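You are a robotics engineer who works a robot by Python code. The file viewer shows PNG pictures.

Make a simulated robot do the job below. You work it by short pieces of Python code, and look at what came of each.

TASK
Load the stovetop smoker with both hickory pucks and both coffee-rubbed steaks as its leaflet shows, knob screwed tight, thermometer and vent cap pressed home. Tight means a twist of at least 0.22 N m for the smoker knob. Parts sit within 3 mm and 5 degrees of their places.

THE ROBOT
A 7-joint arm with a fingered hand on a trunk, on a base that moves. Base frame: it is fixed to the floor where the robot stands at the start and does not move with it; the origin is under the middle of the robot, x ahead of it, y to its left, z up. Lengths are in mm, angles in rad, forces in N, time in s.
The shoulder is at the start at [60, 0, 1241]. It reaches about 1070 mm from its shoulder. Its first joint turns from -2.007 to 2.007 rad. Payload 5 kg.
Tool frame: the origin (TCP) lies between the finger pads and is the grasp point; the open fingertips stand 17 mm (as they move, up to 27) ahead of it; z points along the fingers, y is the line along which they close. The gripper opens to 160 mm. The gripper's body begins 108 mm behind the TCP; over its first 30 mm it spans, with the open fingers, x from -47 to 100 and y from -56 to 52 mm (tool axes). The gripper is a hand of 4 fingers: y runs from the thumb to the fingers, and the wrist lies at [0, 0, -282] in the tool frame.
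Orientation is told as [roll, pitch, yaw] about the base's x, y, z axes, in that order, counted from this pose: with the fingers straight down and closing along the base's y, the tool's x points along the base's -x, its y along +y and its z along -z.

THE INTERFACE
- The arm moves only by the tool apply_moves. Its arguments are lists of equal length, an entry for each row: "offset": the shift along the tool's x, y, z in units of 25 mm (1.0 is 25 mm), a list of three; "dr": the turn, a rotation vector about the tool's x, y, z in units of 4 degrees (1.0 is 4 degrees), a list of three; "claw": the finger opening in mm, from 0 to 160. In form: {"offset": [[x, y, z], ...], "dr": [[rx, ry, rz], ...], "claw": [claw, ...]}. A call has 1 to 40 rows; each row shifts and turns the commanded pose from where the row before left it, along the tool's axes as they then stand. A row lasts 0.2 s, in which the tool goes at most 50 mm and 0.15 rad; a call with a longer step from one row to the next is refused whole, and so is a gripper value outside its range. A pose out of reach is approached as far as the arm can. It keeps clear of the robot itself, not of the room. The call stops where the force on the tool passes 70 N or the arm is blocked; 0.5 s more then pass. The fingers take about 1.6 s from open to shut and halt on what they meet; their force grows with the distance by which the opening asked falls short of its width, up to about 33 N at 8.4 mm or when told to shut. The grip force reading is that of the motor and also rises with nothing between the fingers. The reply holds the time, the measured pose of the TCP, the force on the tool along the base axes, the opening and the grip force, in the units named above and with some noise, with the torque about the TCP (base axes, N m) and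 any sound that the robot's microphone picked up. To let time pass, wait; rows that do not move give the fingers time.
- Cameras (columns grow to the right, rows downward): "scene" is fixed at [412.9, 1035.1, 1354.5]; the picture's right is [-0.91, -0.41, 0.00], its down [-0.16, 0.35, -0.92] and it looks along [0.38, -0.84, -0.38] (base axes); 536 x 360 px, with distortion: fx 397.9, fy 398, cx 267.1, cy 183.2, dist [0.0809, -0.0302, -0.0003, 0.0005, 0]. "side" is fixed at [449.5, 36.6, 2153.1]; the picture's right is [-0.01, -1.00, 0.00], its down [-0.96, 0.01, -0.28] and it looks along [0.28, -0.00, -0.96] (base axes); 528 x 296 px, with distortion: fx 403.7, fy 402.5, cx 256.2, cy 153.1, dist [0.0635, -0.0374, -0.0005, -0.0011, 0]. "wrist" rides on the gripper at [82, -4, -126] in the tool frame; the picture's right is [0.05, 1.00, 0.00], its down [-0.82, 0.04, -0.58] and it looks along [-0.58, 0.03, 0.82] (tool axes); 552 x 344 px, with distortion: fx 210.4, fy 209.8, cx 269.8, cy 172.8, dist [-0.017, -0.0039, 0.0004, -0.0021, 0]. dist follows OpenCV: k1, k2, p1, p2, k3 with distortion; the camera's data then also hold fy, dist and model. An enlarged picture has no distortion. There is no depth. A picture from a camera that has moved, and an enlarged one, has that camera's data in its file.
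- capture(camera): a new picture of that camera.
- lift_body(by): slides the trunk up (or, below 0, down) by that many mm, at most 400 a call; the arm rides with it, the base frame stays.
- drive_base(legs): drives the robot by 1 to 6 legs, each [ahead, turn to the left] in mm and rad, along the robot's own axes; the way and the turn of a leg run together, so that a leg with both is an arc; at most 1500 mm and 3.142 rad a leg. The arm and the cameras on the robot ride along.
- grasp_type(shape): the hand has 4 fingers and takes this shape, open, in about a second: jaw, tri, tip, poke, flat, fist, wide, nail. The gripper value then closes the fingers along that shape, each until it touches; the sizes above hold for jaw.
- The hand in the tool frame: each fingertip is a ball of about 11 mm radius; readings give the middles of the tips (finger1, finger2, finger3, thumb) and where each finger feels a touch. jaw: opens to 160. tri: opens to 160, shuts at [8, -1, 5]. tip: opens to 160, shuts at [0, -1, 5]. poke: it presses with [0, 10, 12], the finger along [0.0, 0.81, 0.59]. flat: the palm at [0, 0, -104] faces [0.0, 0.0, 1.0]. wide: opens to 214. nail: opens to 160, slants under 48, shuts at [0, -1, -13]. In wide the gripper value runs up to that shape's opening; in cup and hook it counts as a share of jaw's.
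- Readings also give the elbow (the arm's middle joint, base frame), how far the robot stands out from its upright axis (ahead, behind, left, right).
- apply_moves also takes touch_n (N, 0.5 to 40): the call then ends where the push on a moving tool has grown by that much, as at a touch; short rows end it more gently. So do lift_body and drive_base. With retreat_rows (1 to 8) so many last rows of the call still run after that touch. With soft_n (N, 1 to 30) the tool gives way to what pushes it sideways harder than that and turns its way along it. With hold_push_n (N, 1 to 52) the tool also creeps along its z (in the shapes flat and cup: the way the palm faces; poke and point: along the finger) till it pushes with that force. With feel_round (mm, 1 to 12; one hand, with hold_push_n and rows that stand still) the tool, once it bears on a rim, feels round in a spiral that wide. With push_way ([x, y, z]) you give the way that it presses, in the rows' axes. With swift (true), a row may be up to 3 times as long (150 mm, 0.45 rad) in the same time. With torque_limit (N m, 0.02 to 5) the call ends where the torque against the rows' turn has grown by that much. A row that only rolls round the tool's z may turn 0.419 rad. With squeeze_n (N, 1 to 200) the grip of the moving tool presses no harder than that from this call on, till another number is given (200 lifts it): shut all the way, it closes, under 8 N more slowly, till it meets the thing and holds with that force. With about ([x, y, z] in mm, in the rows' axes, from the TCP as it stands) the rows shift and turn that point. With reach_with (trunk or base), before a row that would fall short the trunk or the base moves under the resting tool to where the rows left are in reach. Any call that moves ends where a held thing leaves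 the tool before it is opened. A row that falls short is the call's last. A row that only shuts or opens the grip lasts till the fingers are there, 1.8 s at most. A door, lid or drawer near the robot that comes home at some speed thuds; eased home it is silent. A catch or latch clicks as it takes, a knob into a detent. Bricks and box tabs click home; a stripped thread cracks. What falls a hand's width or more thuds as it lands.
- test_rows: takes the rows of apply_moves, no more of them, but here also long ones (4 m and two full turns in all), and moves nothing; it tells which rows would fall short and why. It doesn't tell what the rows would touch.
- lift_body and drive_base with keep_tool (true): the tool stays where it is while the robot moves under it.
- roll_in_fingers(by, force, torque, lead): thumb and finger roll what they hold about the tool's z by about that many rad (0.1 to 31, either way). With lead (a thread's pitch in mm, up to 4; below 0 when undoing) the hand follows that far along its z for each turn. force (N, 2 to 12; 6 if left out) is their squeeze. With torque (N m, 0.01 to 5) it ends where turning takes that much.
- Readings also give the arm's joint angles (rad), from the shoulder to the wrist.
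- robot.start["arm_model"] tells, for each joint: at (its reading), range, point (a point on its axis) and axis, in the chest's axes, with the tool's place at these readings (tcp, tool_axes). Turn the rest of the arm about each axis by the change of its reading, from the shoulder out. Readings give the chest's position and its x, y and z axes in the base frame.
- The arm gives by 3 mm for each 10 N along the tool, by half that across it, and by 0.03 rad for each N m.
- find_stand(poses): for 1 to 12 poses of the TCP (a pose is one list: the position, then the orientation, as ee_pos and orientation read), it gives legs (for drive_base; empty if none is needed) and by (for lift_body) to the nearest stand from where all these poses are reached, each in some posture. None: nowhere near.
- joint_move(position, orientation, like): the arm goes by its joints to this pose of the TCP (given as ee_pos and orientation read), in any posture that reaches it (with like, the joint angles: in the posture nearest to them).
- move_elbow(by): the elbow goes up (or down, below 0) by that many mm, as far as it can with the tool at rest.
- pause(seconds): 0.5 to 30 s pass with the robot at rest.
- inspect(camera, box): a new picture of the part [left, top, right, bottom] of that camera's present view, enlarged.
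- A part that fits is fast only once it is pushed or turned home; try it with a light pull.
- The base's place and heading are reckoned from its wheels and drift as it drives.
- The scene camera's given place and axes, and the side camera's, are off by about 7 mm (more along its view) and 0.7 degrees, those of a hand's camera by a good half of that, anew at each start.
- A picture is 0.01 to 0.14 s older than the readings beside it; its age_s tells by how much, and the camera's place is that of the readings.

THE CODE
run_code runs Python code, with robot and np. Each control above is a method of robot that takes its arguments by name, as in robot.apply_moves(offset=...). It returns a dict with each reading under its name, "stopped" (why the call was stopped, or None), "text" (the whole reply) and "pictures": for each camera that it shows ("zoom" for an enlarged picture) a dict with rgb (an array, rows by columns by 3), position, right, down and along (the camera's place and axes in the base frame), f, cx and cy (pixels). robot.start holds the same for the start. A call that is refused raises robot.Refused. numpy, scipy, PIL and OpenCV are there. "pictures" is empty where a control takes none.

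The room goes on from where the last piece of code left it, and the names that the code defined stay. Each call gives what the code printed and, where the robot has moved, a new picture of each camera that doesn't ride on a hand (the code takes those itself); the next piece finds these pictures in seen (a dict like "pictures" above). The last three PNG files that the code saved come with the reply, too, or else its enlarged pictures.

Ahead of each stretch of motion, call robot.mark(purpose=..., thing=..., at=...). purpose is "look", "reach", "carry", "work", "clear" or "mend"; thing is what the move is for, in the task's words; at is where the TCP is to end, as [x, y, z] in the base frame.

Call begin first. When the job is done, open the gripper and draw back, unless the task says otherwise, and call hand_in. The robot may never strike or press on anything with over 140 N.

Request:
begin()

```text
The code runs in /workdir/runs/start0.
time: 0.0
ee_pos: [441.0, -262.4, 1219.6]
orientation: [0.0, 0.001, 0.001]
ft_force: [-0.1, 0.3, 0.0]
torque: [0.0, 0.01, 0.0]
grip_width: 160.1
finger_force: 0.1
shape: jaw
fingertips: [[30.1, 90.3, 7.3], [-0.2, 90.3, 6.7], [-30.3, 91.0, 7.4], [0.3, -92.1, 3.1]]
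joint angles: [0.628, 0.12, 0.028, 1.855, -0.394, 1.379, -2.56]
elbow: [128.6, -50.6, 1619.3]
trunk travel left (down, up): [-850.0, 140.0]
robot x, y, heading: [-0.9, 2.3, 0.004]
stands out: [508.0, 302.0, 345.0, 370.0]
chest position: [-0.6, 0.9, 1241.7]
chest axes: [[1.0, 0.0, 0.0], [0.0, 1.0, 0.0], [0.0, 0.0, 1.0]]
at 0 s; pictures: scene, side
```

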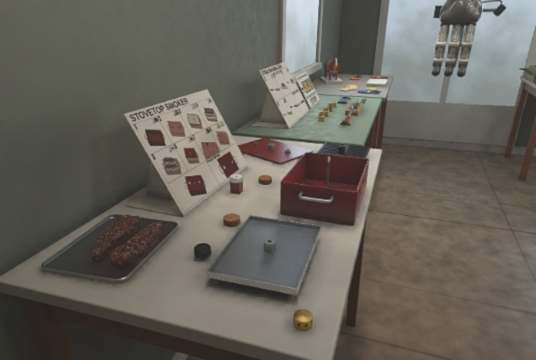

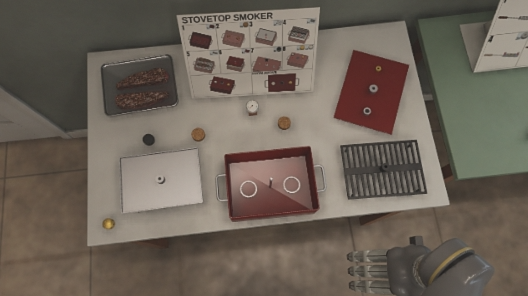

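```python
import json
from PIL import Image
print({k:v for k,v in robot.start.items() if k not in('pictures','text')})
r=robot.inspect(camera="side",box=[170,0,330,105])
print(r['text'])
p=r['pictures']['zoom']; print({k:v for k,v in p.items() if k!='rgb'}, p['rgb'].shape)
Image.fromarray(p['rgb']).save('a.png')
r=robot.inspect(camera="scene",box=[115,80,255,220])
Image.fromarray(r['pictures']['zoom']['rgb']).save('b.png')
```

```text
{'stopped': None, 'time': 0.0, 'ee_pos': [441.0, -262.4, 1219.6], 'orientation': [0.0, 0.001, 0.001], 'ft_force': [-0.1, 0.3, 0.0], 'torque': [0.0, 0.01, 0.0], 'grip_width': 160.1, 'finger_force': 0.1, 'shape': 'jaw', 'fingertips': [[30.1, 90.3, 7.3], [-0.2, 90.3, 6.7], [-30.3, 91.0, 7.4], [0.3, -92.1, 3.1]], 'joint angles': [0.628, 0.12, 0.028, 1.855, -0.394, 1.379, -2.56], 'elbow': [128.6, -50.6, 1619.3], 'trunk travel left (down, up)': [-850.0, 140.0], 'robot x, y, heading': [-0.9, 2.3, 0.004], 'stands out': [508.0, 302.0, 345.0, 370.0], 'chest position': [-0.6, 0.9, 1241.7], 'chest axes': [[1.0, 0.0, 0.0], [0.0, 1.0, 0.0], [0.0, 0.0, 1.0]], 'arm_model': {'at': [0.62779, 0.11973, 0.02793, 1.85528, -0.39462, 1.37846, -2.5604], 'range': [[-1.95477, 1.95477], [-0.31416, 2.70526], [-2.56563, 2.56563], [0.03491, 2.56563], [-2.86234, 2.86234], [-2.86234, 2.86234], [-3.00197, 3.00197]], 'point': [[60.0, 0.0, -99.9], [60.0, 0.0, 0.1], [71.2, -8.1, 115.3], [129.8, -49.3, 379.5], [238.1, -123.4, 366.3], [441.1, -261.9, 261.2], [441.1, -261.9, 191.2]], 'axis': [[0.0, 0.0, -1.0], [0.5874, 0.8093, 0.0], [0.0967, -0.0702, 0.9928], [0.5647, 0.8253, 0.0033], [0.7595, -0.5181, -0.3933], [0.7238, 0.4754, -0.5002], [0.0001, -0.0001, -1.0]], 'slides': [False, False, False, False, False, False, False], 'tcp': [441.1, -261.9, -20.5], 'tool_axes': [[-1.0, 0.0001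, -0.0001], [0.0001, 1.0, -0.0001], [0.0001, -0.0001, -1.0]]}}
2.84 times; it has an f, cx and cy of its own
{'position': array([ 449.5,   36.6, 2153.1]), 'right': array([-0.0075, -1.    ,  0.    ]), 'down': array([-0.9603,  0.0072, -0.279 ]), 'along': array([ 0.279 , -0.0021, -0.9603]), 'f': 1147.3, 'cx': 281.1, 'cy': 432.5, 'age_s': 0.108} (296, 528, 3)
at 0 s; pictures: a.png, b.png
```

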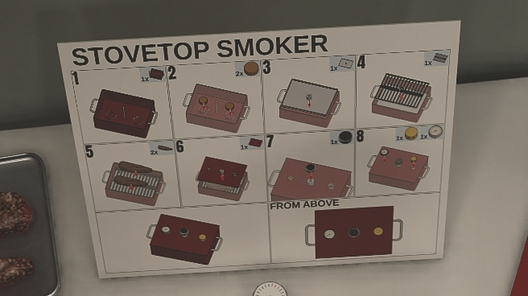

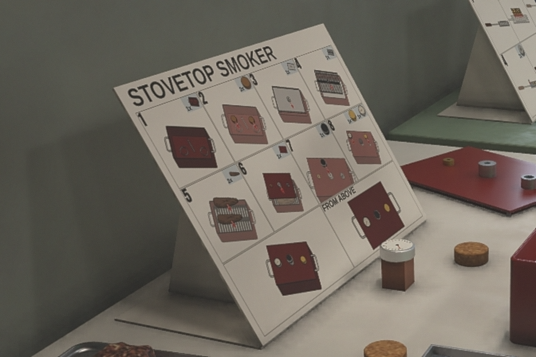

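```python
def zoom(cam,box,name=None,s=2):
    r=robot.inspect(camera=cam,box=box)
    p=r['pictures']['zoom']
    if name:
        im=Image.fromarray(p['rgb']); im=im.resize((im.width*s,im.height*s),Image.LANCZOS); im.save(name)
    return p
zoom('side',[178,18,252,60],'a.png')
zoom('side',[246,14,320,56],'b.png')
zoom('side',[182,44,256,86],'c.png')
```

```text
at 0 s; pictures: a.png, b.png, c.png
```

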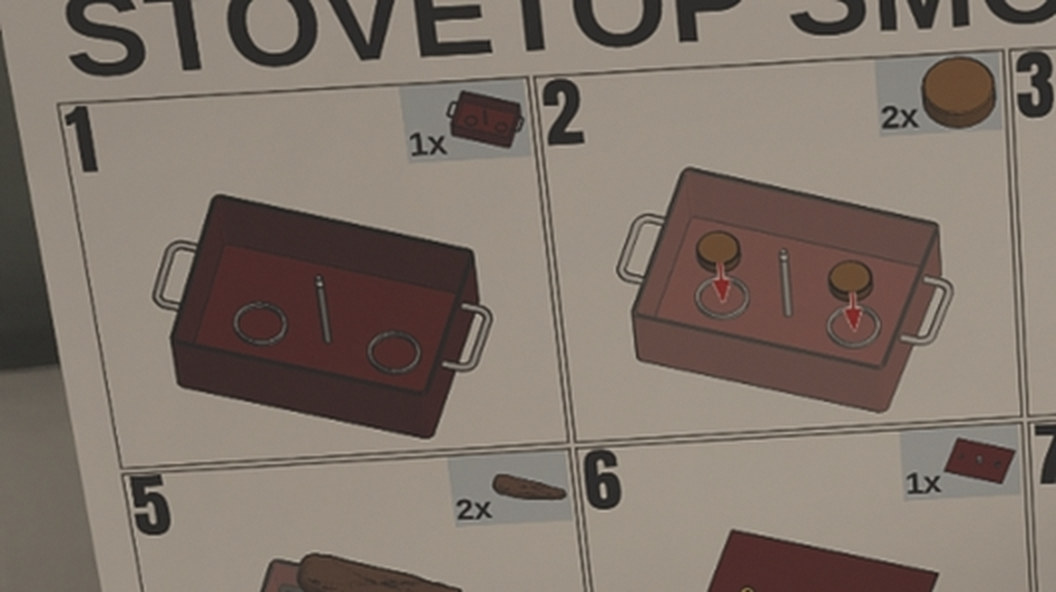

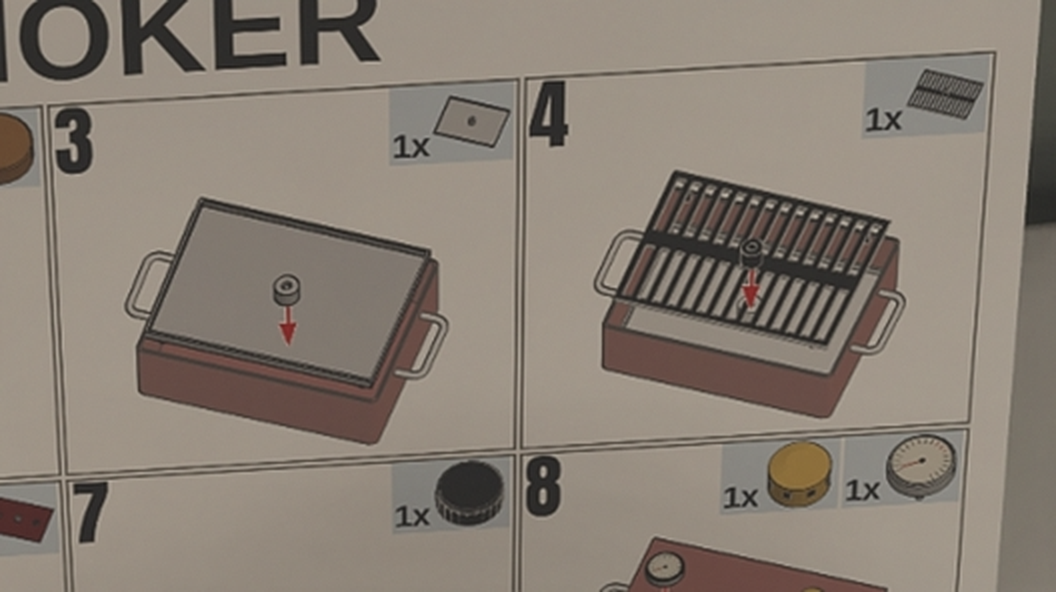

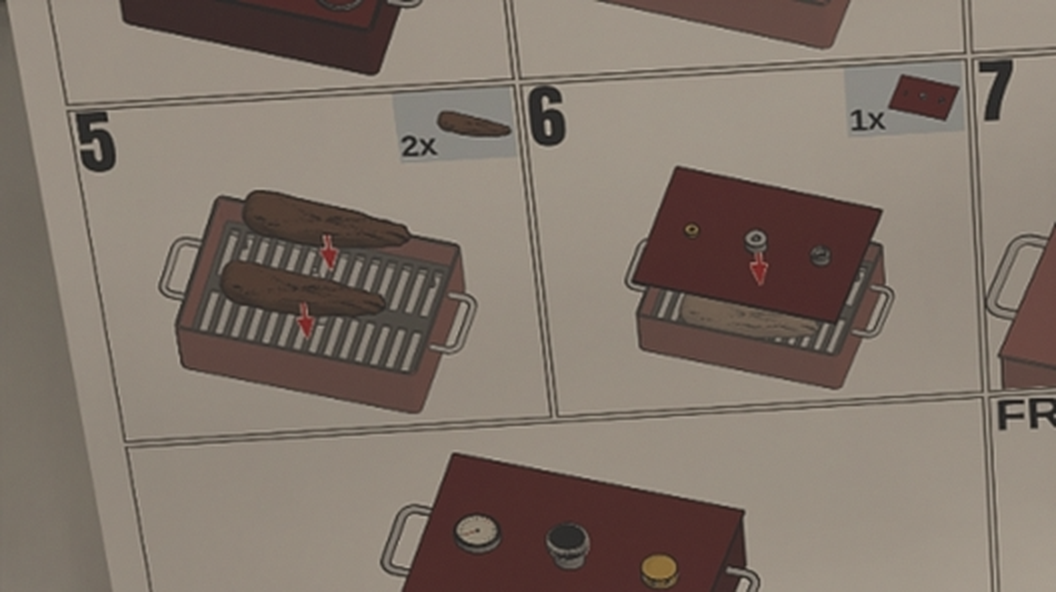

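```python
zoom('side',[246,40,320,82],'a.png')
zoom('side',[246,62,320,104],'b.png')
zoom('side',[186,64,260,106],'c.png')
```

```text
at 0 s; pictures: a.png, b.png, c.png
```

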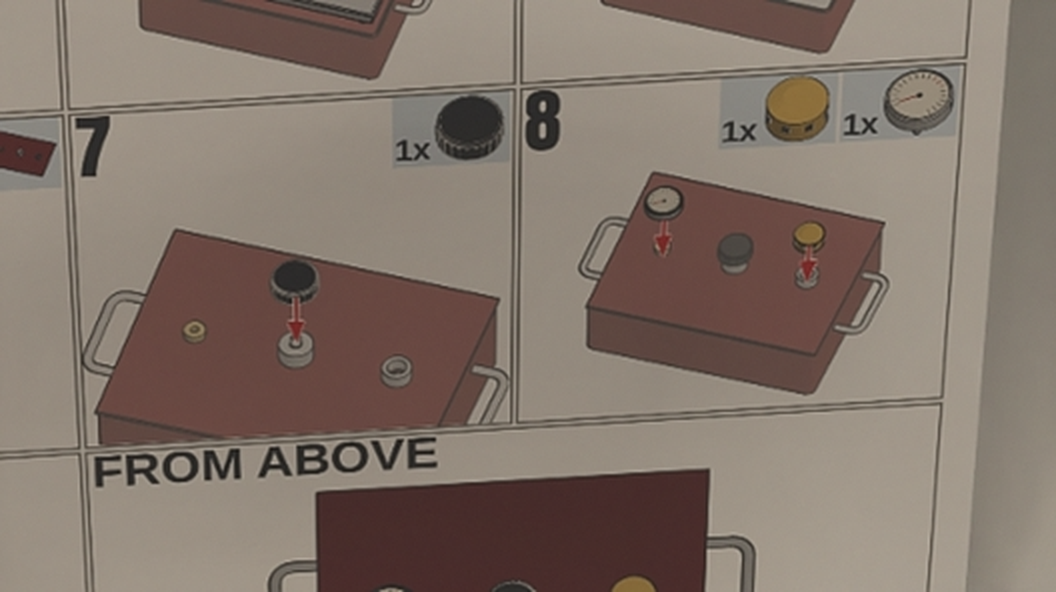

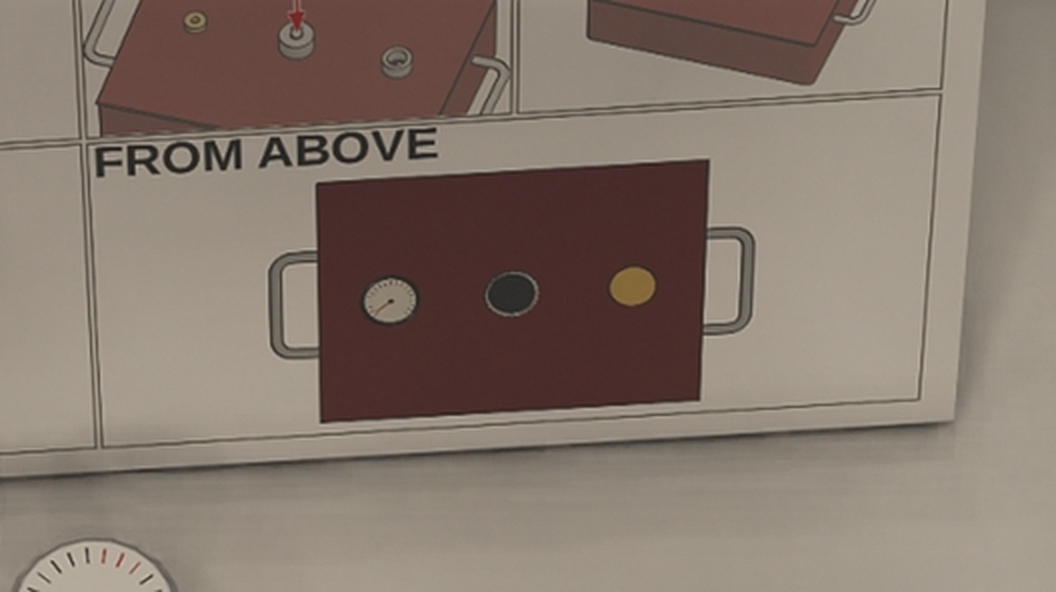

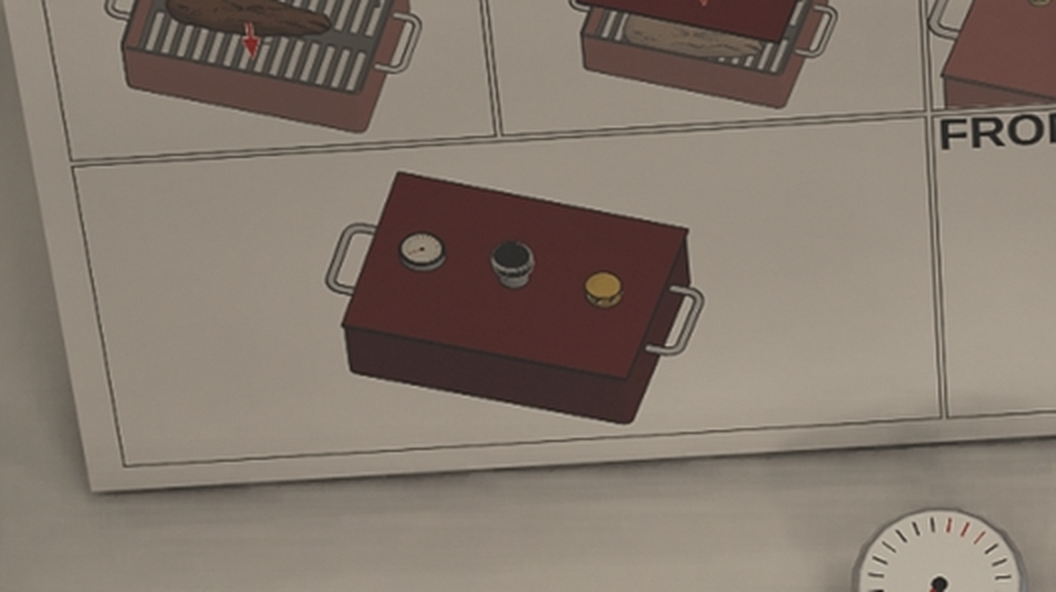

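```python
Z={}
Z['base']=zoom('side',[205,135,340,230],'a.png')
Z['tray']=zoom('side',[92,135,220,240],'b.png')
Z['rack']=zoom('side',[330,130,440,210],'c.png')
```

```text
at 0 s; pictures: a.png, b.png, c.png
```

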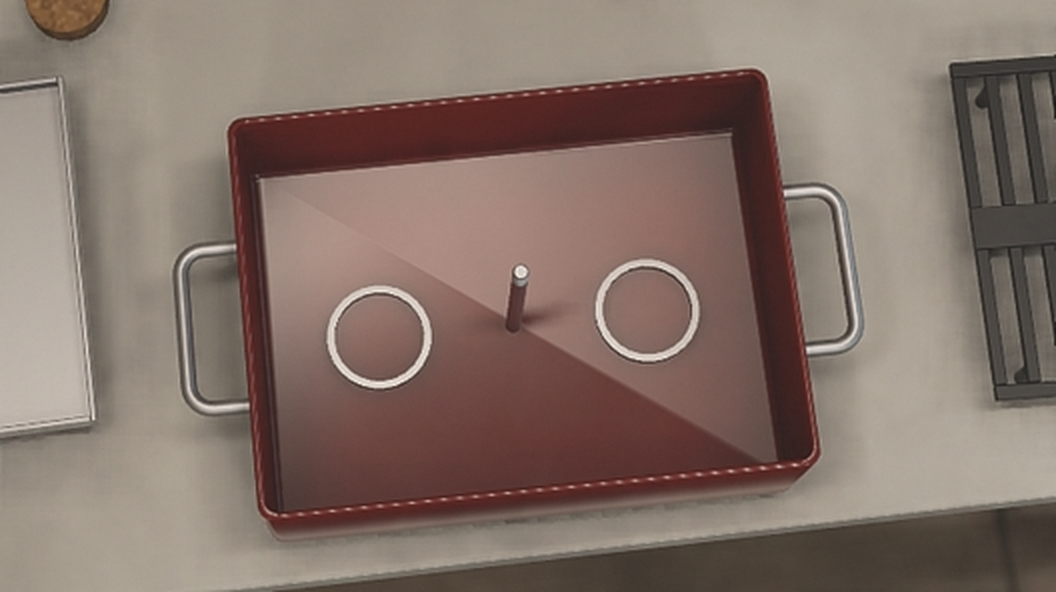

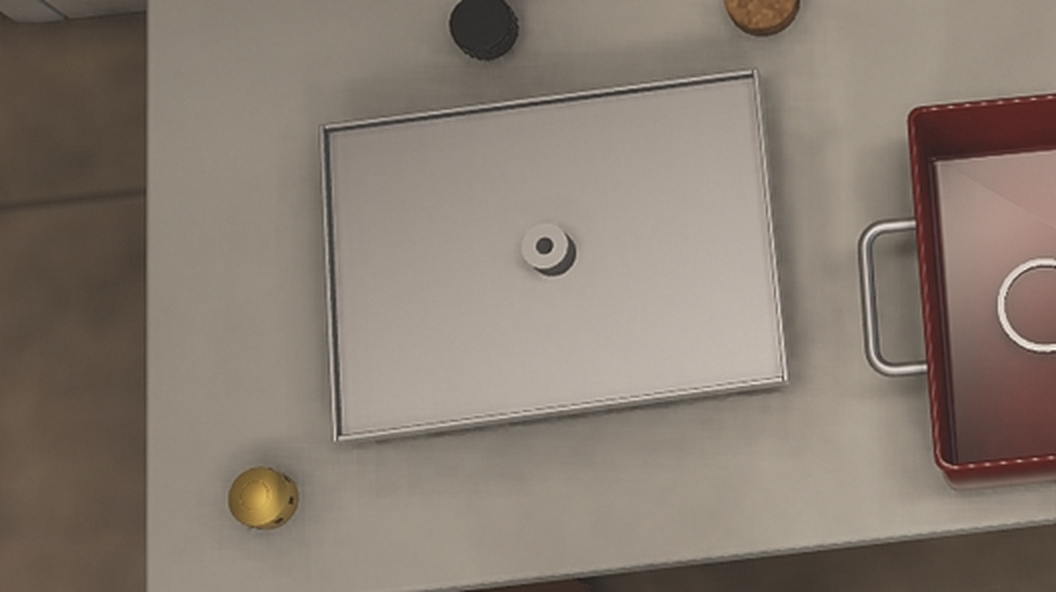

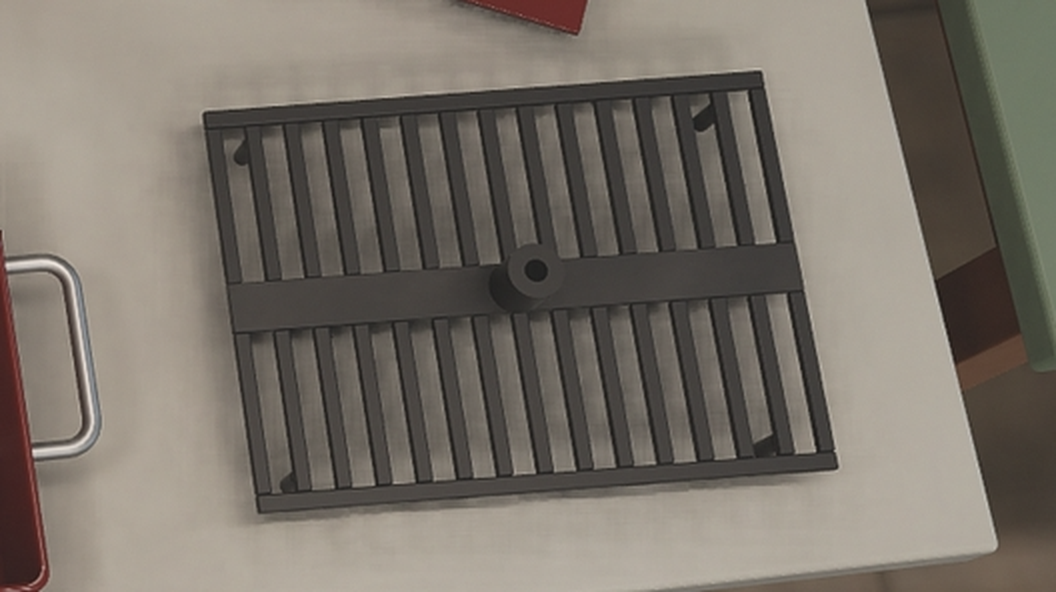

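```python
Z['lid']=zoom('side',[320,42,425,142],'a.png')
Z['steak']=zoom('side',[95,50,190,120],'b.png')
Z['small']=zoom('side',[185,92,300,150],'c.png')
```

```text
at 0 s; pictures: a.png, b.png, c.png
```

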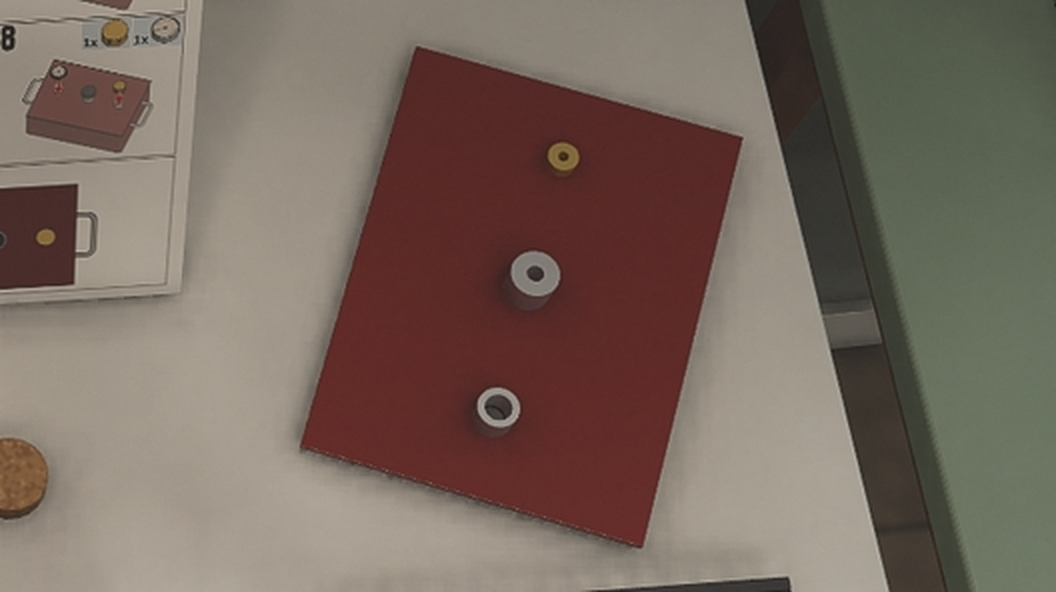

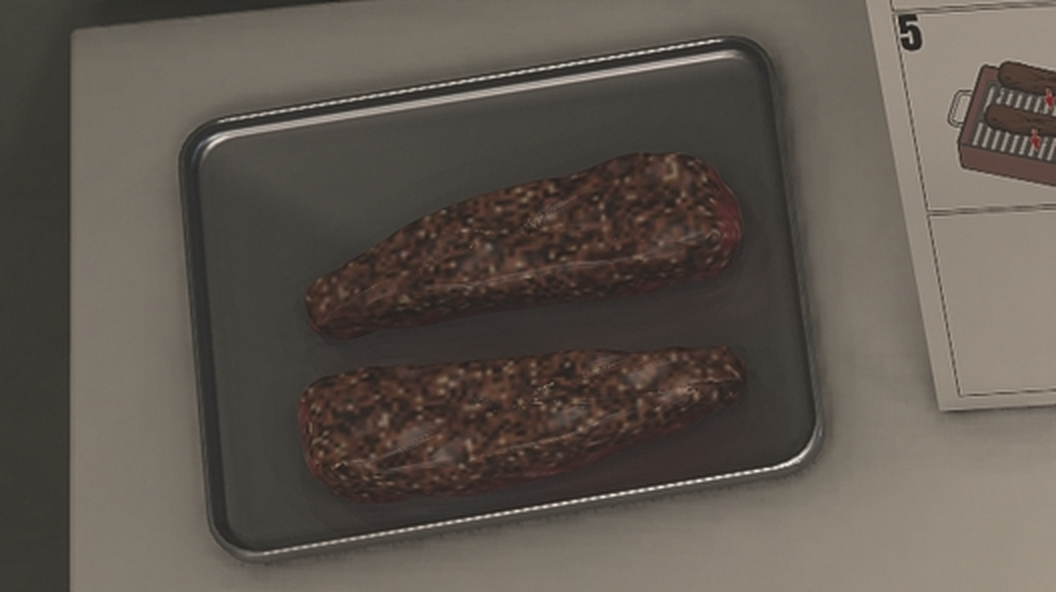

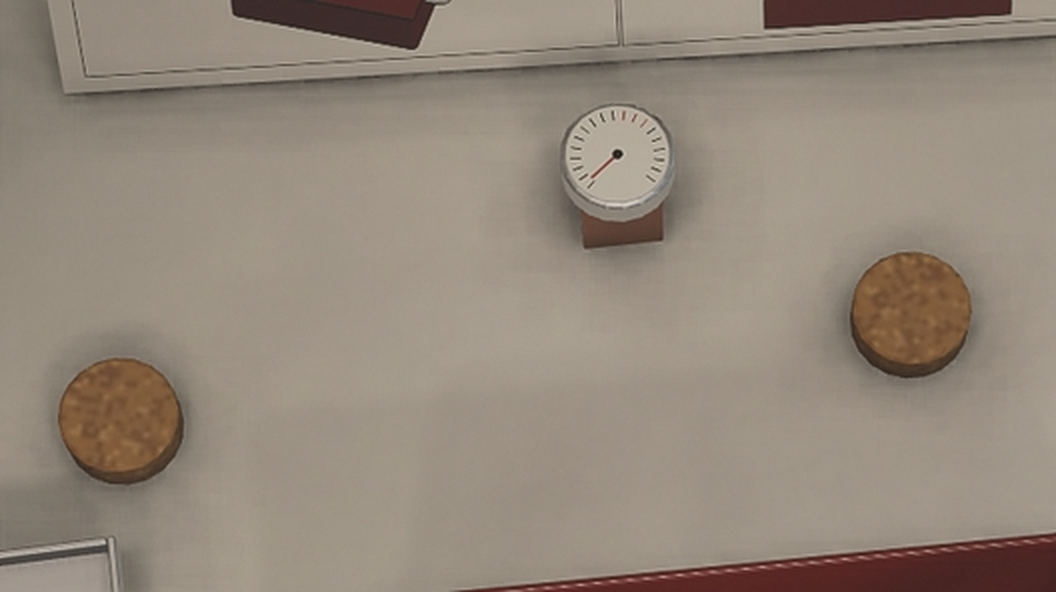

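```python
S={}
S['base']=zoom('scene',[265,135,385,230],'a.png')
S['tray']=zoom('scene',[185,205,335,340],'b.png')
S['lid']=zoom('scene',[220,130,320,200],'c.png')
```

```text
at 0 s; pictures: a.png, b.png, c.png
```

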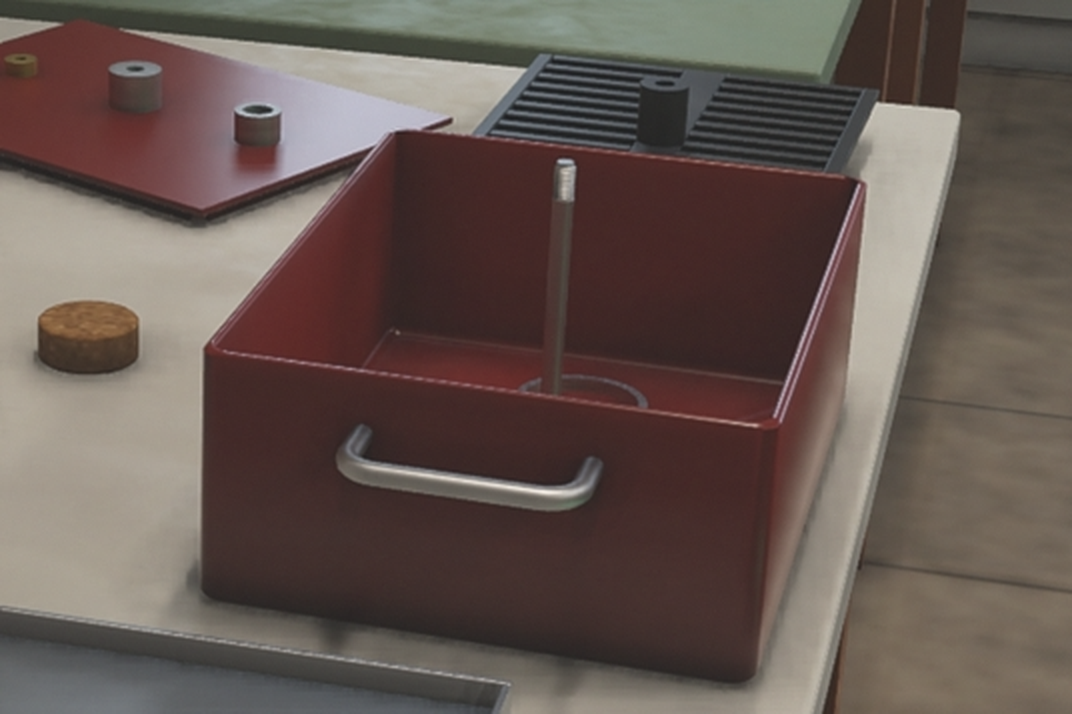

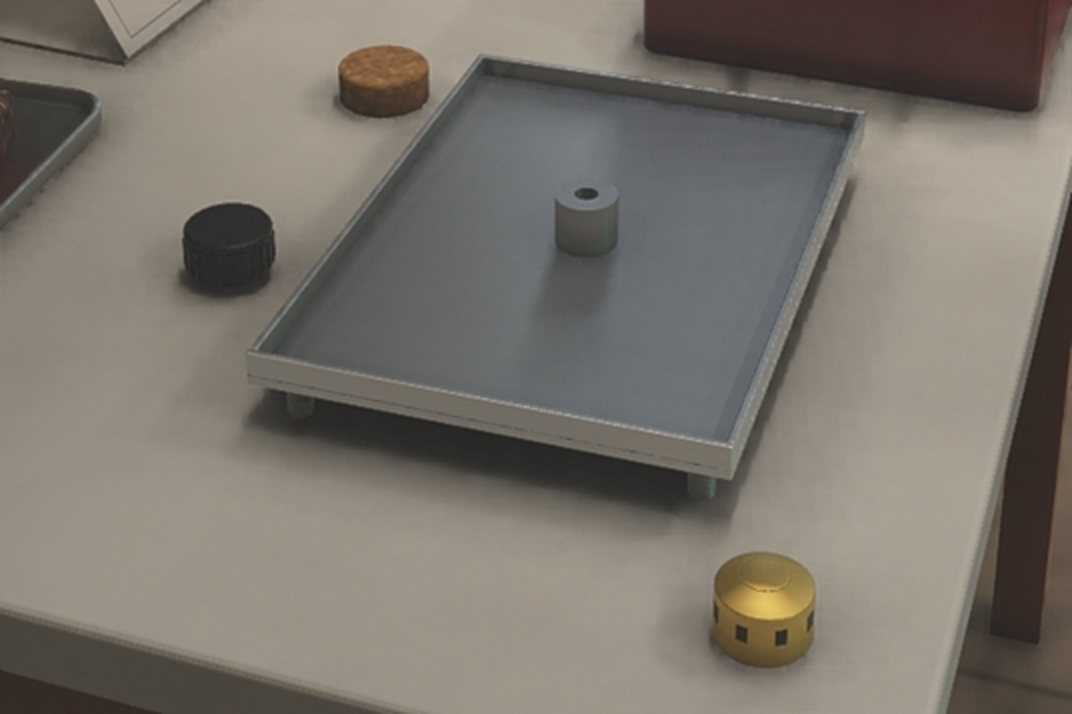

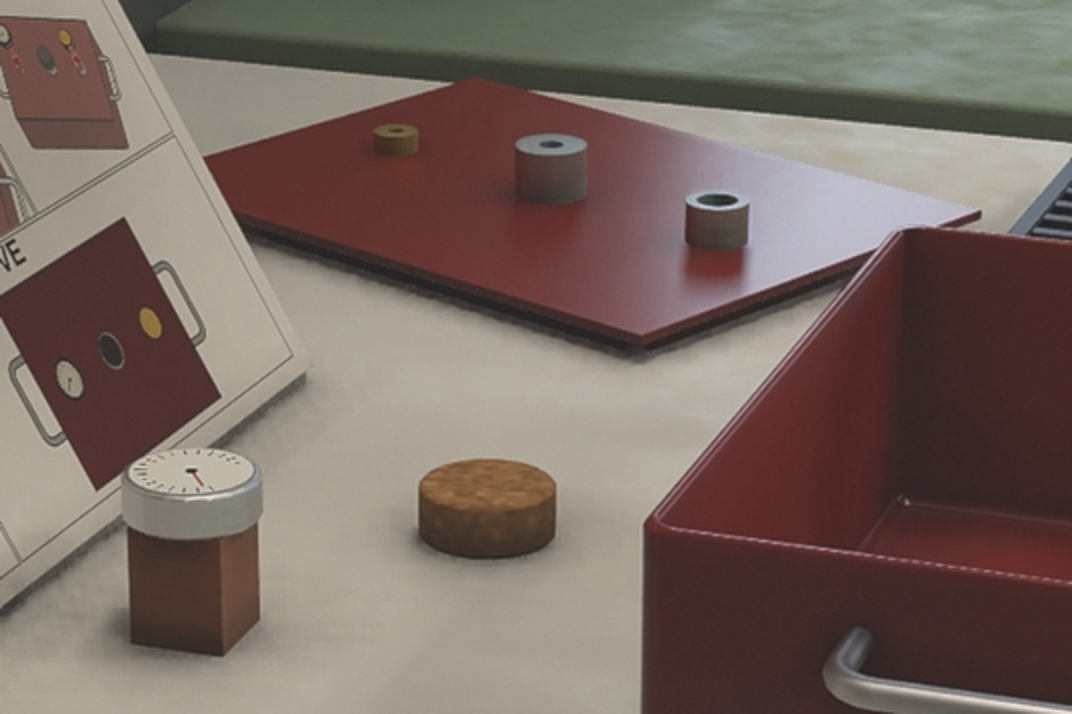

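```python
np.set_printoptions(precision=1,suppress=True,linewidth=150)
import cv2
from scipy.spatial.transform import Rotation as Rot
def ray(p,u,v,s=2):
    u=(u+.5)/s-.5; v=(v+.5)/s-.5
    x=(u-p['cx'])/p['f']; y=(v-p['cy'])/p.get('fy',p['f'])
    if p.get('dist') is not None:
        q=cv2.undistortPoints(np.array([[[x,y]]],float),np.eye(3),np.array(p['dist'],float))[0,0]; x,y=q
    d=np.array(p['along'])+x*np.array(p['right'])+y*np.array(p['down'])
    return np.array(p['position'],float),d/np.linalg.norm(d)
def tri(*rays):
    A=np.zeros((3,3));b=np.zeros(3)
    for o,d in rays:
        M=np.eye(3)-np.outer(d,d);A+=M;b+=M@o
    X=np.linalg.solve(A,b)
    return X,[round(float(np.linalg.norm(np.cross(X-o,d))),1) for o,d in rays]
def onz(r,z):
    o,d=r; return o+d*(z-o[2])/d[2]
pts={'rod':(Z['base'],520,271,S['base'],565,161),
'bFL':(Z['base'],233,122,S['base'],207,348),'bNL':(Z['base'],262,517,S['base'],778,428),'bFR':(Z['base'],765,72,S['base'],392,131),'bNR':(Z['base'],820,462,S['base'],864,180),
'thub':(Z['tray'],544,246,S['tray'],586,193),
'tFL':(Z['tray'],320,126,S['tray'],247,351),'tNL':(Z['tray'],335,440,S['tray'],733,447),'tFR':(Z['tray'],757,71,S['tray'],481,55),'tNR':(Z['tray'],788,381,S['tray'],865,112),
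'cap':(Z['tray'],256,496,S['tray'],765,573),'knob':(Z['tray'],481,26,S['tray'],228,224),
'p1':(Z['small'],120,415,S['tray'],384,66),'p2':(Z['small'],911,309,S['lid'],487,484),'thermo':(Z['small'],617,154,S['lid'],192,470),
'lhub':(Z['lid'],535,273,S['lid'],551,144),'lbrass':(Z['lid'],563,156,S['lid'],396,130),'lvent':(Z['lid'],498,407,S['lid'],717,200),
'l1':(Z['lid'],742,138,S['lid'],476,77),'l2':(Z['lid'],643,547,S['lid'],981,212),'l3':(Z['lid'],301,446,S['lid'],642,337),
'rhub':(Z['rack'],536,270,S['base'],664,82),'rFR':(Z['rack'],763,71,S['base'],541,54),'rNR':(Z['rack'],838,467,S['base'],878,89),
'blockNL':(Z['small'],584,248,S['lid'],222,655),'floorFR':(Z['base'],733,132,S['base'],396,331)}
P={}
for k,(a,u,v,b,u2,v2) in pts.items():
    X,e=tri(ray(a,u,v),ray(b,u2,v2));P[k]=X;print(k,X,e)
r=robot.capture(camera='wrist');p=r['pictures']['wrist'];print({k:v for k,v in p.items() if k!='rgb'})
Image.fromarray(p['rgb']).resize((1104,688),Image.LANCZOS).save('a.png')
S['steak']=zoom('scene',[35,200,190,295],'b.png')
```

```text
rod [703.7 -10.  993.8] [4.9, 4.9]
bFL [789.8 129.3 955. ] [4.1, 4.1]
bNL [593.1 113.2 953.7] [5.9, 5.9]
bFR [ 814.3 -135.7  953.1] [4.1, 4.1]
bNR [ 617.6 -153.   953.5] [5.6, 5.6]
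thub [728.3 339.4 901.1] [3.3, 3.3]
tFL [804.4 476.1 887.8] [1.9, 1.9]
tNL [621.6 452.5 886.2] [4.1, 4.1]
tFR [834.3 224.9 888.9] [2.9, 2.9]
tNR [652.  201.9 888.1] [4.3, 4.3]
cap [592.7 497.4 875.8] [3.6, 3.6]
knob [868.3 390.3 878.3] [1.1, 1.1]
p1 [887.2 226.5 872.5] [3.0, 3.0]
p2 [924.4 -62.4 874.5] [3.9, 3.9]
thermo [971.8  44.6 909.9] [3.6, 3.6]
lhub [1038.9 -367.3  889.4] [5.3, 5.3]
lbrass [1119.6 -394.2  877.8] [5.2, 5.2]
lvent [ 958.1 -340.4  884.8] [5.4, 5.4]
l1 [1135.1 -504.5  869.4] [5.3, 5.3]
l2 [ 879.2 -420.5  867. ] [5.7, 5.7]
l3 [ 942.3 -230.6  867.5] [5.0, 5.0]
rhub [ 756.3 -373.7  915.8] [5.6, 5.6]
rFR [ 854.2 -493.7  885.7] [6.0, 6.0]
rNR [ 675.1 -504.7  885.5] [6.5, 6.5]
blockNL [956.3  57.6 857.4] [3.6, 3.6]
floorFR [ 807.7 -130.1  863.7] [4.8, 4.8]
{'position': array([ 359.3, -265.2, 1344.2]), 'right': array([-0.1,  1. , -0. ]), 'down': array([0.8, 0. , 0.6]), 'along': array([ 0.6,  0. , -0.8]), 'f': 210.4, 'cx': 269.8, 'cy': 172.8, 'fy': 209.8, 'dist': array([-0., -0.,  0., -0.,  0.]), 'model': 'radial', 'age_s': 0.106}
at 0 s; pictures: a.png, b.png
```

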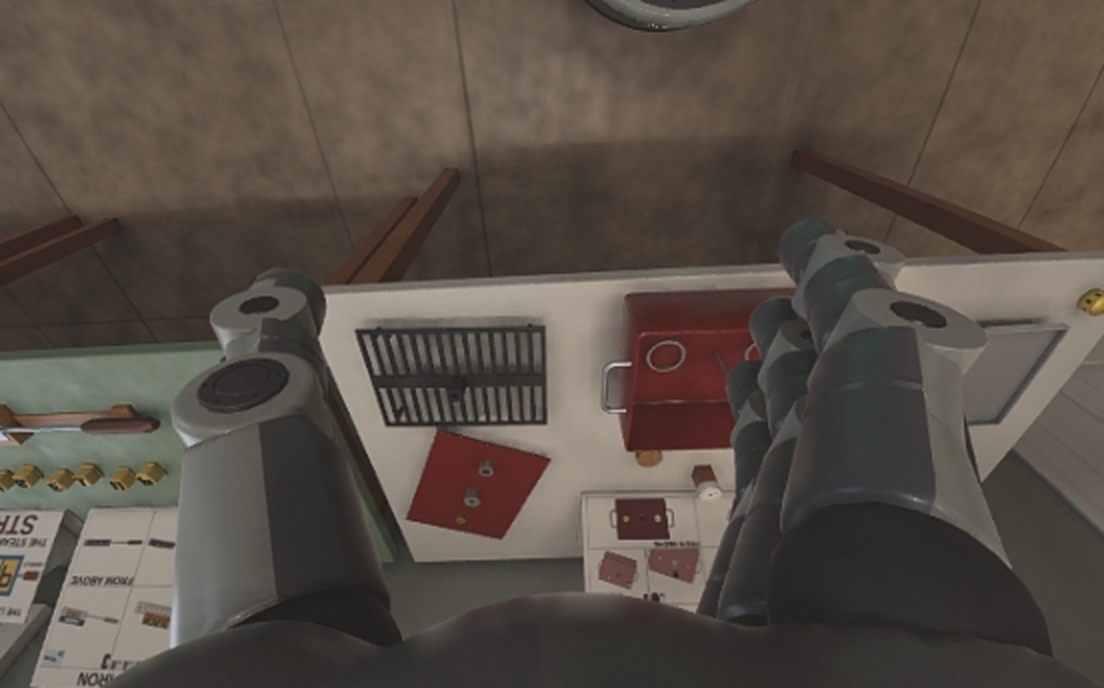

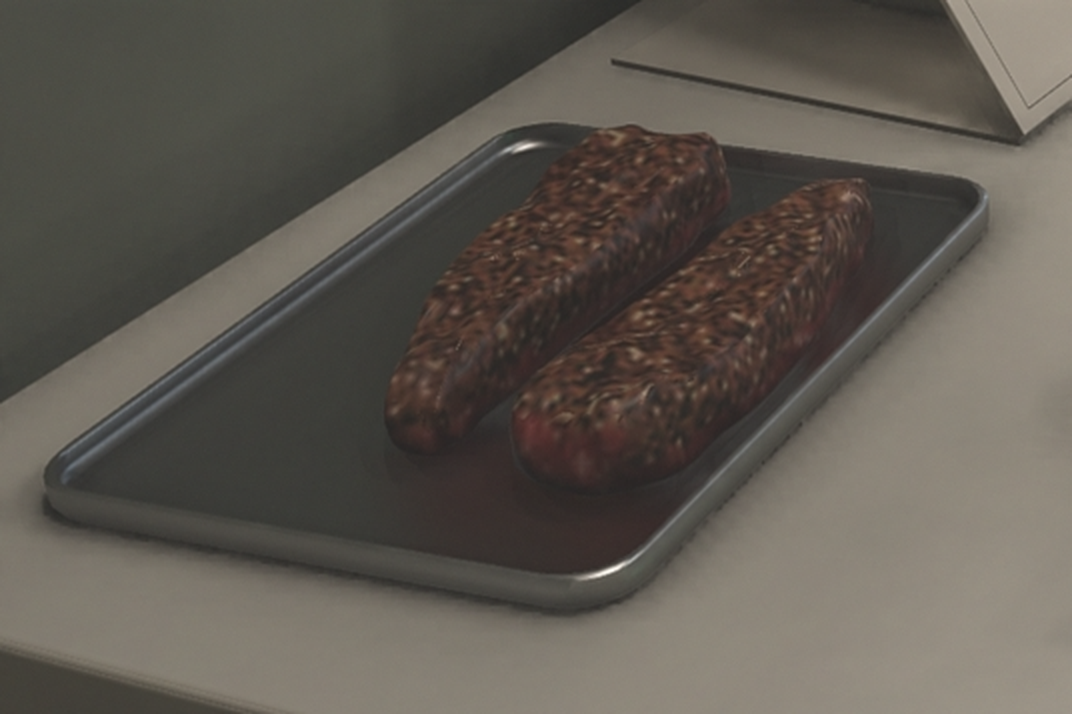

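```python
for n,(u,v) in dict(nearL=(298,430),nearR=(746,372),farL=(305,305),farR=(742,222)).items(): print(n,onz(ray(Z['steak'],u,v),872))
for n,(u,v) in dict(ringL=(379.5,337),ringR=(647,310.5),rodbot=(513,325)).items(): print(n,onz(ray(Z['base'],u,v),862))
print('table edge',onz(ray(Z['base'],300,583),856),onz(ray(Z['base'],1050,495),856),onz(ray(Z['rack'],995,548),856))
poses=[[887,226,875,0,0,-1.48],[924,-62,875,0,0,1.66],[710,-77,880,0,0,1.66],[698,57,880,0,0,-1.48],[728,339,900,0,0,-1.48],[756,-374,910,0,0,-1.48],[1020,440,880,0,0,-1.48],[1095,430,880,0,0,1.66],[1039,-367,890,0,0,-3.0],[593,497,875,0,0,-1.48],[704,-10,1080,0,0,-1.48],[972,45,910,0,0,-1.48]]
print(robot.find_stand(poses=poses)['text'])
print(robot.find_stand(poses=[poses[i] for i in (0,1,2,3,4,5,9,10,11)])['text'])
print(robot.find_stand(poses=[poses[i] for i in (0,1,2,3,4,5,8,9,10,11)])['text'])
p=robot.capture(camera='side')['pictures']['side']
zoom('side',[330,215,510,296],'a.png'); zoom('scene',[410,0,520,85],'b.png')
```

```text
nearL [1011.2  512.3  872. ]
nearR [1035.4  332.1  872. ]
farL [1066.6  514.4  872. ]
farR [1102.8  337.3  872. ]
ringL [703.4  59.6 862. ]
ringR [716.4 -80.4 862. ]
rodbot [709.2 -10.1 862. ]
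table edge [577.5 100.5 856. ] [ 619.4 -285.3  856. ] [ 650.8 -580.8  856. ]
legs: None
by: None
legs: [[300.0, 0.0]]
by: 0.0
legs: [[0.0, -0.244], [309.2, 0.0], [0.0, 0.244]]
by: 0.0
at 0 s; pictures: scene, side, a.png, b.png
```

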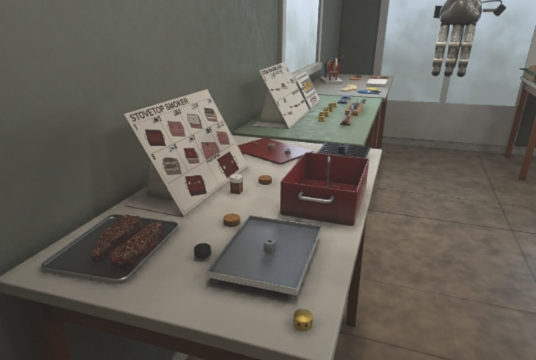

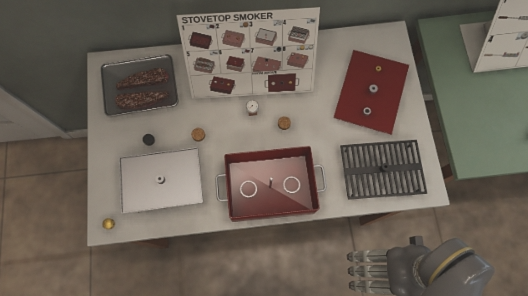

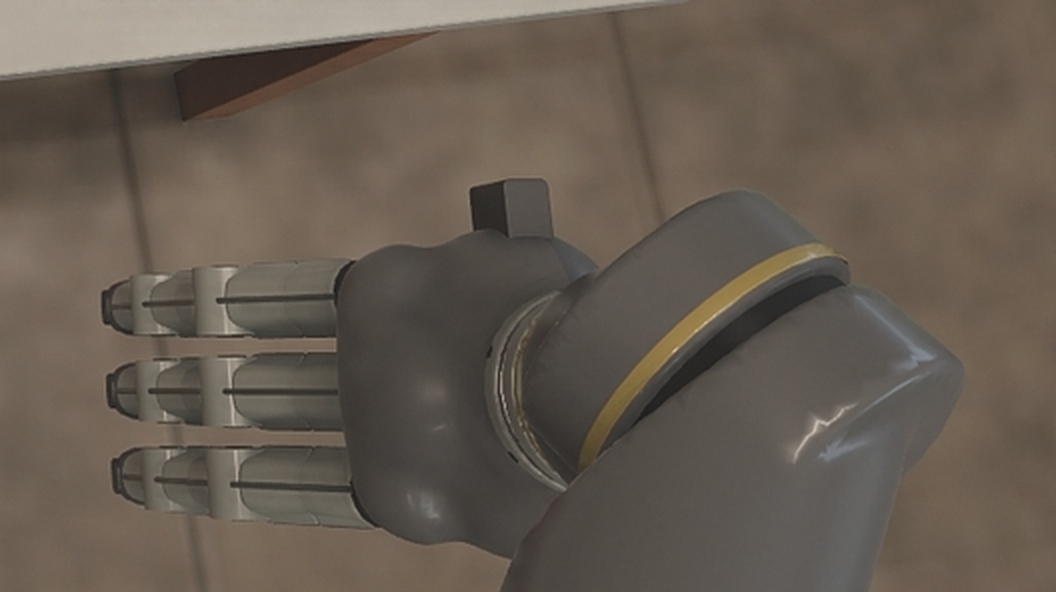

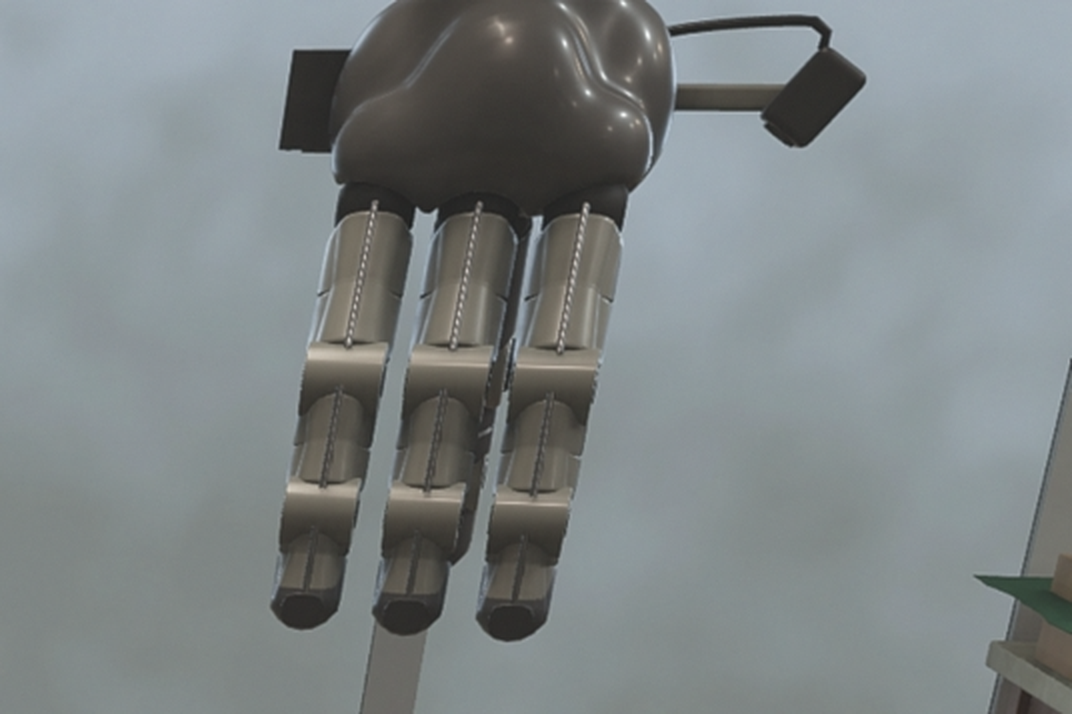

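```python
AM=robot.start['arm_model']
q0=np.array(AM['at']);QR=np.array(AM['range']);PT=np.array(AM['point']);AX=np.array(AM['axis']);AX/=np.linalg.norm(AX,axis=1)[:,None]
R0=np.diag([-1.,1,-1])
def fk(q,full=False):
    R=np.eye(3);t=np.zeros(3);js=[];ax=[]
    for i in range(7):
        js.append(R@PT[i]+t);ax.append(R@AX[i])
        Ri=Rot.from_rotvec(AX[i]*(q[i]-q0[i])).as_matrix()
        t=t+R@(PT[i]-Ri@PT[i]);R=R@Ri
    p=R@np.array(AM['tcp'])+t
    if full: return p,R@R0,np.array(js),np.array(ax)
    return p,R@R0
def Rof(o): return Rot.from_euler('xyz',o).as_matrix()@R0
def ik(p,R,q,chest,hd=0,it=200,lim=True):
    Rc=Rot.from_euler('z',hd).as_matrix()
    p=Rc.T@(np.array(p)-chest);R=Rc.T@R;q=np.array(q,float)
    for _ in range(it):
        pp,RR,js,ax=fk(q,True)
        e=np.r_[(p-pp)/300,Rot.from_matrix(R@RR.T).as_rotvec()]
        if np.linalg.norm(e)<1e-4: break
        J=np.vstack([np.cross(ax,pp-js).T/300,ax.T])
        dq=J.T@np.linalg.solve(J@J.T+1e-3*np.eye(6),e)
        dq*=min(1,.2/np.abs(dq).max()); q=q+dq
        if lim: q=np.clip(q,QR[:,0],QR[:,1])
    return q,np.linalg.norm(e)
for nm,ps in dict(steaks=[[1020,435,880,0,0,-1.48],[1085,410,880,0,0,1.66]],
  steaks_box=[[1020,435,880,0,0,-1.48],[1085,410,880,0,0,1.66],[660,-10,930,0,0,-1.48],[750,-10,930,0,0,-1.48],[660,-10,1050,0,0,-1.48]],
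  steaks_lid=[[1020,435,880,0,0,-1.48],[1085,410,880,0,0,1.66],[1039,-367,890,0,0,-3.0]],
  lid=[[1039,-367,890,0,0,-3.0]],far=[[1085,410,880,0,0,1.66]],far2=[[1085,410,880,0,0,-1.48]],far3=[[1085,410,1000,0,0,-1.48],[1039,-367,1000,0,0,-3.0]]).items():
    print(nm,robot.find_stand(poses=ps)['text'].replace('\n',' '))
np.set_printoptions(precision=2,suppress=True,linewidth=150)
print(PT,AX)
for d in (300,350,380):
  print(d)
  for ps in poses:
    q,e=ik(ps[:3],Rof(ps[3:]),q0,np.array([d,0,1241.]),lim=False)
    print(ps,q,round(e,3))
```

```text
steaks legs: [[0.0, 0.321], [474.3, 0.0], [0.0, -0.321]] by: 0.0
steaks_box legs: [[0.0, 0.541], [437.3, 0.0], [0.0, -0.541]] by: 0.0
steaks_lid legs: [[0.0, 0.141], [530.3, 0.0], [0.0, -0.141]] by: 0.0
lid legs: [[0.0, -0.541], [437.3, 0.0], [0.0, 0.541]] by: 0.0
far legs: [[0.0, 0.141], [530.3, 0.0], [0.0, -0.141]] by: 0.0
far2 legs: [[0.0, 0.141], [530.3, 0.0], [0.0, -0.141]] by: 0.0
far3 legs: [[0.0, 0.141], [530.3, 0.0], [0.0, -0.141]] by: 0.0
[[  60.     0.   -99.9]
 [  60.     0.     0.1]
 [  71.2   -8.1  115.3]
 [ 129.8  -49.3  379.5]
 [ 238.1 -123.4  366.3]
 [ 441.1 -261.9  261.2]
 [ 441.1 -261.9  191.2]] [[ 0.    0.   -1.  ]
 [ 0.59  0.81  0.  ]
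 [ 0.1  -0.07  0.99]
 [ 0.56  0.83  0.  ]
 [ 0.76 -0.52 -0.39]
 [ 0.72  0.48 -0.5 ]
 [ 0.   -0.   -1.  ]]
300
[887, 226, 875, 0, 0, -1.48] [-0.41  0.87  0.    1.68 -0.18  0.69  0.14] 0.0
[924, -62, 875, 0, 0, 1.66] [ 0.33  0.88  0.29  1.7  -0.58  0.71 -3.23] 0.0
[710, -77, 880, 0, 0, 1.66] [ 0.34  0.59  0.13  2.37 -0.44  0.23 -3.14] 0.0
[698, 57, 880, 0, 0, -1.48] [-0.17  0.58 -0.01  2.41 -0.02  0.18  0.01] 0.0
[728, 339, 900, 0, 0, -1.48] [-0.61  0.71  0.16  1.95 -0.36  0.58  0.68] 0.0
[756, -374, 910, 0, 0, -1.48] [ 0.6   0.76 -0.19  1.8   0.06  0.7  -1.21] 0.0
[1020, 440, 880, 0, 0, -1.48] [-0.57  1.55  0.17  0.24 -0.64  1.6   0.04] 0.042
[1095, 430, 880, 0, 0, 1.66] [-0.53  1.63  0.39  0.07 -0.86  1.64 -3.19] 0.196
[1039, -367, 890, 0, 0, -3.0] [ 0.38  1.43 -0.48  0.51  0.07  1.5   0.38] 0.0
[593, 497, 875, 0, 0, -1.48] [-0.91  0.85  0.29  1.77 -0.57  0.67  1.18] 0.0
[704, -10, 1080, 0, 0, -1.48] [ 0.31  0.03  0.28  2.38 -0.24  0.86 -0.33] 0.0
[972, 45, 910, 0, 0, -1.48] [-0.12  0.88 -0.07  1.54 -0.15  0.85 -0.29] 0.0
350
[887, 226, 875, 0, 0, -1.48] [-0.43  0.8   0.02  1.84 -0.17  0.58  0.22] 0.0
[924, -62, 875, 0, 0, 1.66] [ 0.34  0.8   0.26  1.88 -0.55  0.59 -3.18] 0.0
[710, -77, 880, 0, 0, 1.66] [ 0.31  0.55  0.06  2.5  -0.39  0.11 -3.15] 0.0
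[698, 57, 880, 0, 0, -1.48] [-0.2   0.54 -0.    2.55 -0.01  0.06  0.09] 0.0
[728, 339, 900, 0, 0, -1.48] [-0.65  0.66  0.19  2.06 -0.41  0.51  0.84] 0.0
[756, -374, 910, 0, 0, -1.48] [ 0.66  0.71 -0.19  1.92  0.09  0.62 -1.27] 0.0
[1020, 440, 880, 0, 0, -1.48] [-0.61  1.31  0.03  0.74 -0.4   1.3   0.18] 0.0
[1095, 430, 880, 0, 0, 1.66] [-0.53  1.59  0.38  0.17 -0.87  1.63 -3.13] 0.082
[1039, -367, 890, 0, 0, -3.0] [ 0.32  1.24 -0.47  0.94  0.17  1.25  0.33] 0.0
[593, 497, 875, 0, 0, -1.48] [-0.95  0.83  0.33  1.84 -0.65  0.64  1.34] 0.0
[704, -10, 1080, 0, 0, -1.48] [ 0.4  -0.1   0.35  2.51 -0.17  0.84 -0.4 ] 0.0
[972, 45, 910, 0, 0, -1.48] [-0.12  0.79 -0.05  1.73 -0.13  0.73 -0.25] 0.0
380
[887, 226, 875, 0, 0, -1.48] [-0.45  0.76  0.03  1.93 -0.17  0.52  0.28] 0.0
[924, -62, 875, 0, 0, 1.66] [ 0.34  0.76  0.25  1.98 -0.53  0.52 -3.16] 0.0
[710, -77, 880, 0, 0, 1.66] [ 0.3   0.54  0.02  2.58 -0.36  0.03 -3.16] 0.0
[698, 57, 880, 0, 0, -1.48] [-0.22  0.53 -0.    2.62 -0.   -0.01  0.13] 0.0
[728, 339, 900, 0, 0, -1.48] [-0.68  0.64  0.21  2.12 -0.44  0.47  0.94] 0.0
[756, -374, 910, 0, 0, -1.48] [ 0.71  0.68 -0.19  1.99  0.1   0.58 -1.32] 0.0
[1020, 440, 880, 0, 0, -1.48] [-0.63  1.21  0.05  0.93 -0.38  1.17  0.26] 0.0
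[1095, 430, 880, 0, 0, 1.66] [-0.54  1.56  0.39  0.24 -0.88  1.62 -3.09] 0.009
[1039, -367, 890, 0, 0, -3.0] [ 0.31  1.17 -0.47  1.1   0.2   1.15  0.3 ] 0.0
[593, 497, 875, 0, 0, -1.48] [-0.97  0.83  0.37  1.87 -0.7   0.63  1.45] 0.0
[704, -10, 1080, 0, 0, -1.48] [ 0.45 -0.18  0.38  2.58 -0.12  0.85 -0.46] 0.0
[972, 45, 910, 0, 0, -1.48] [-0.12  0.74 -0.04  1.84 -0.12  0.66 -0.22] 0.0
at 0 s; pictures: scene, side
```

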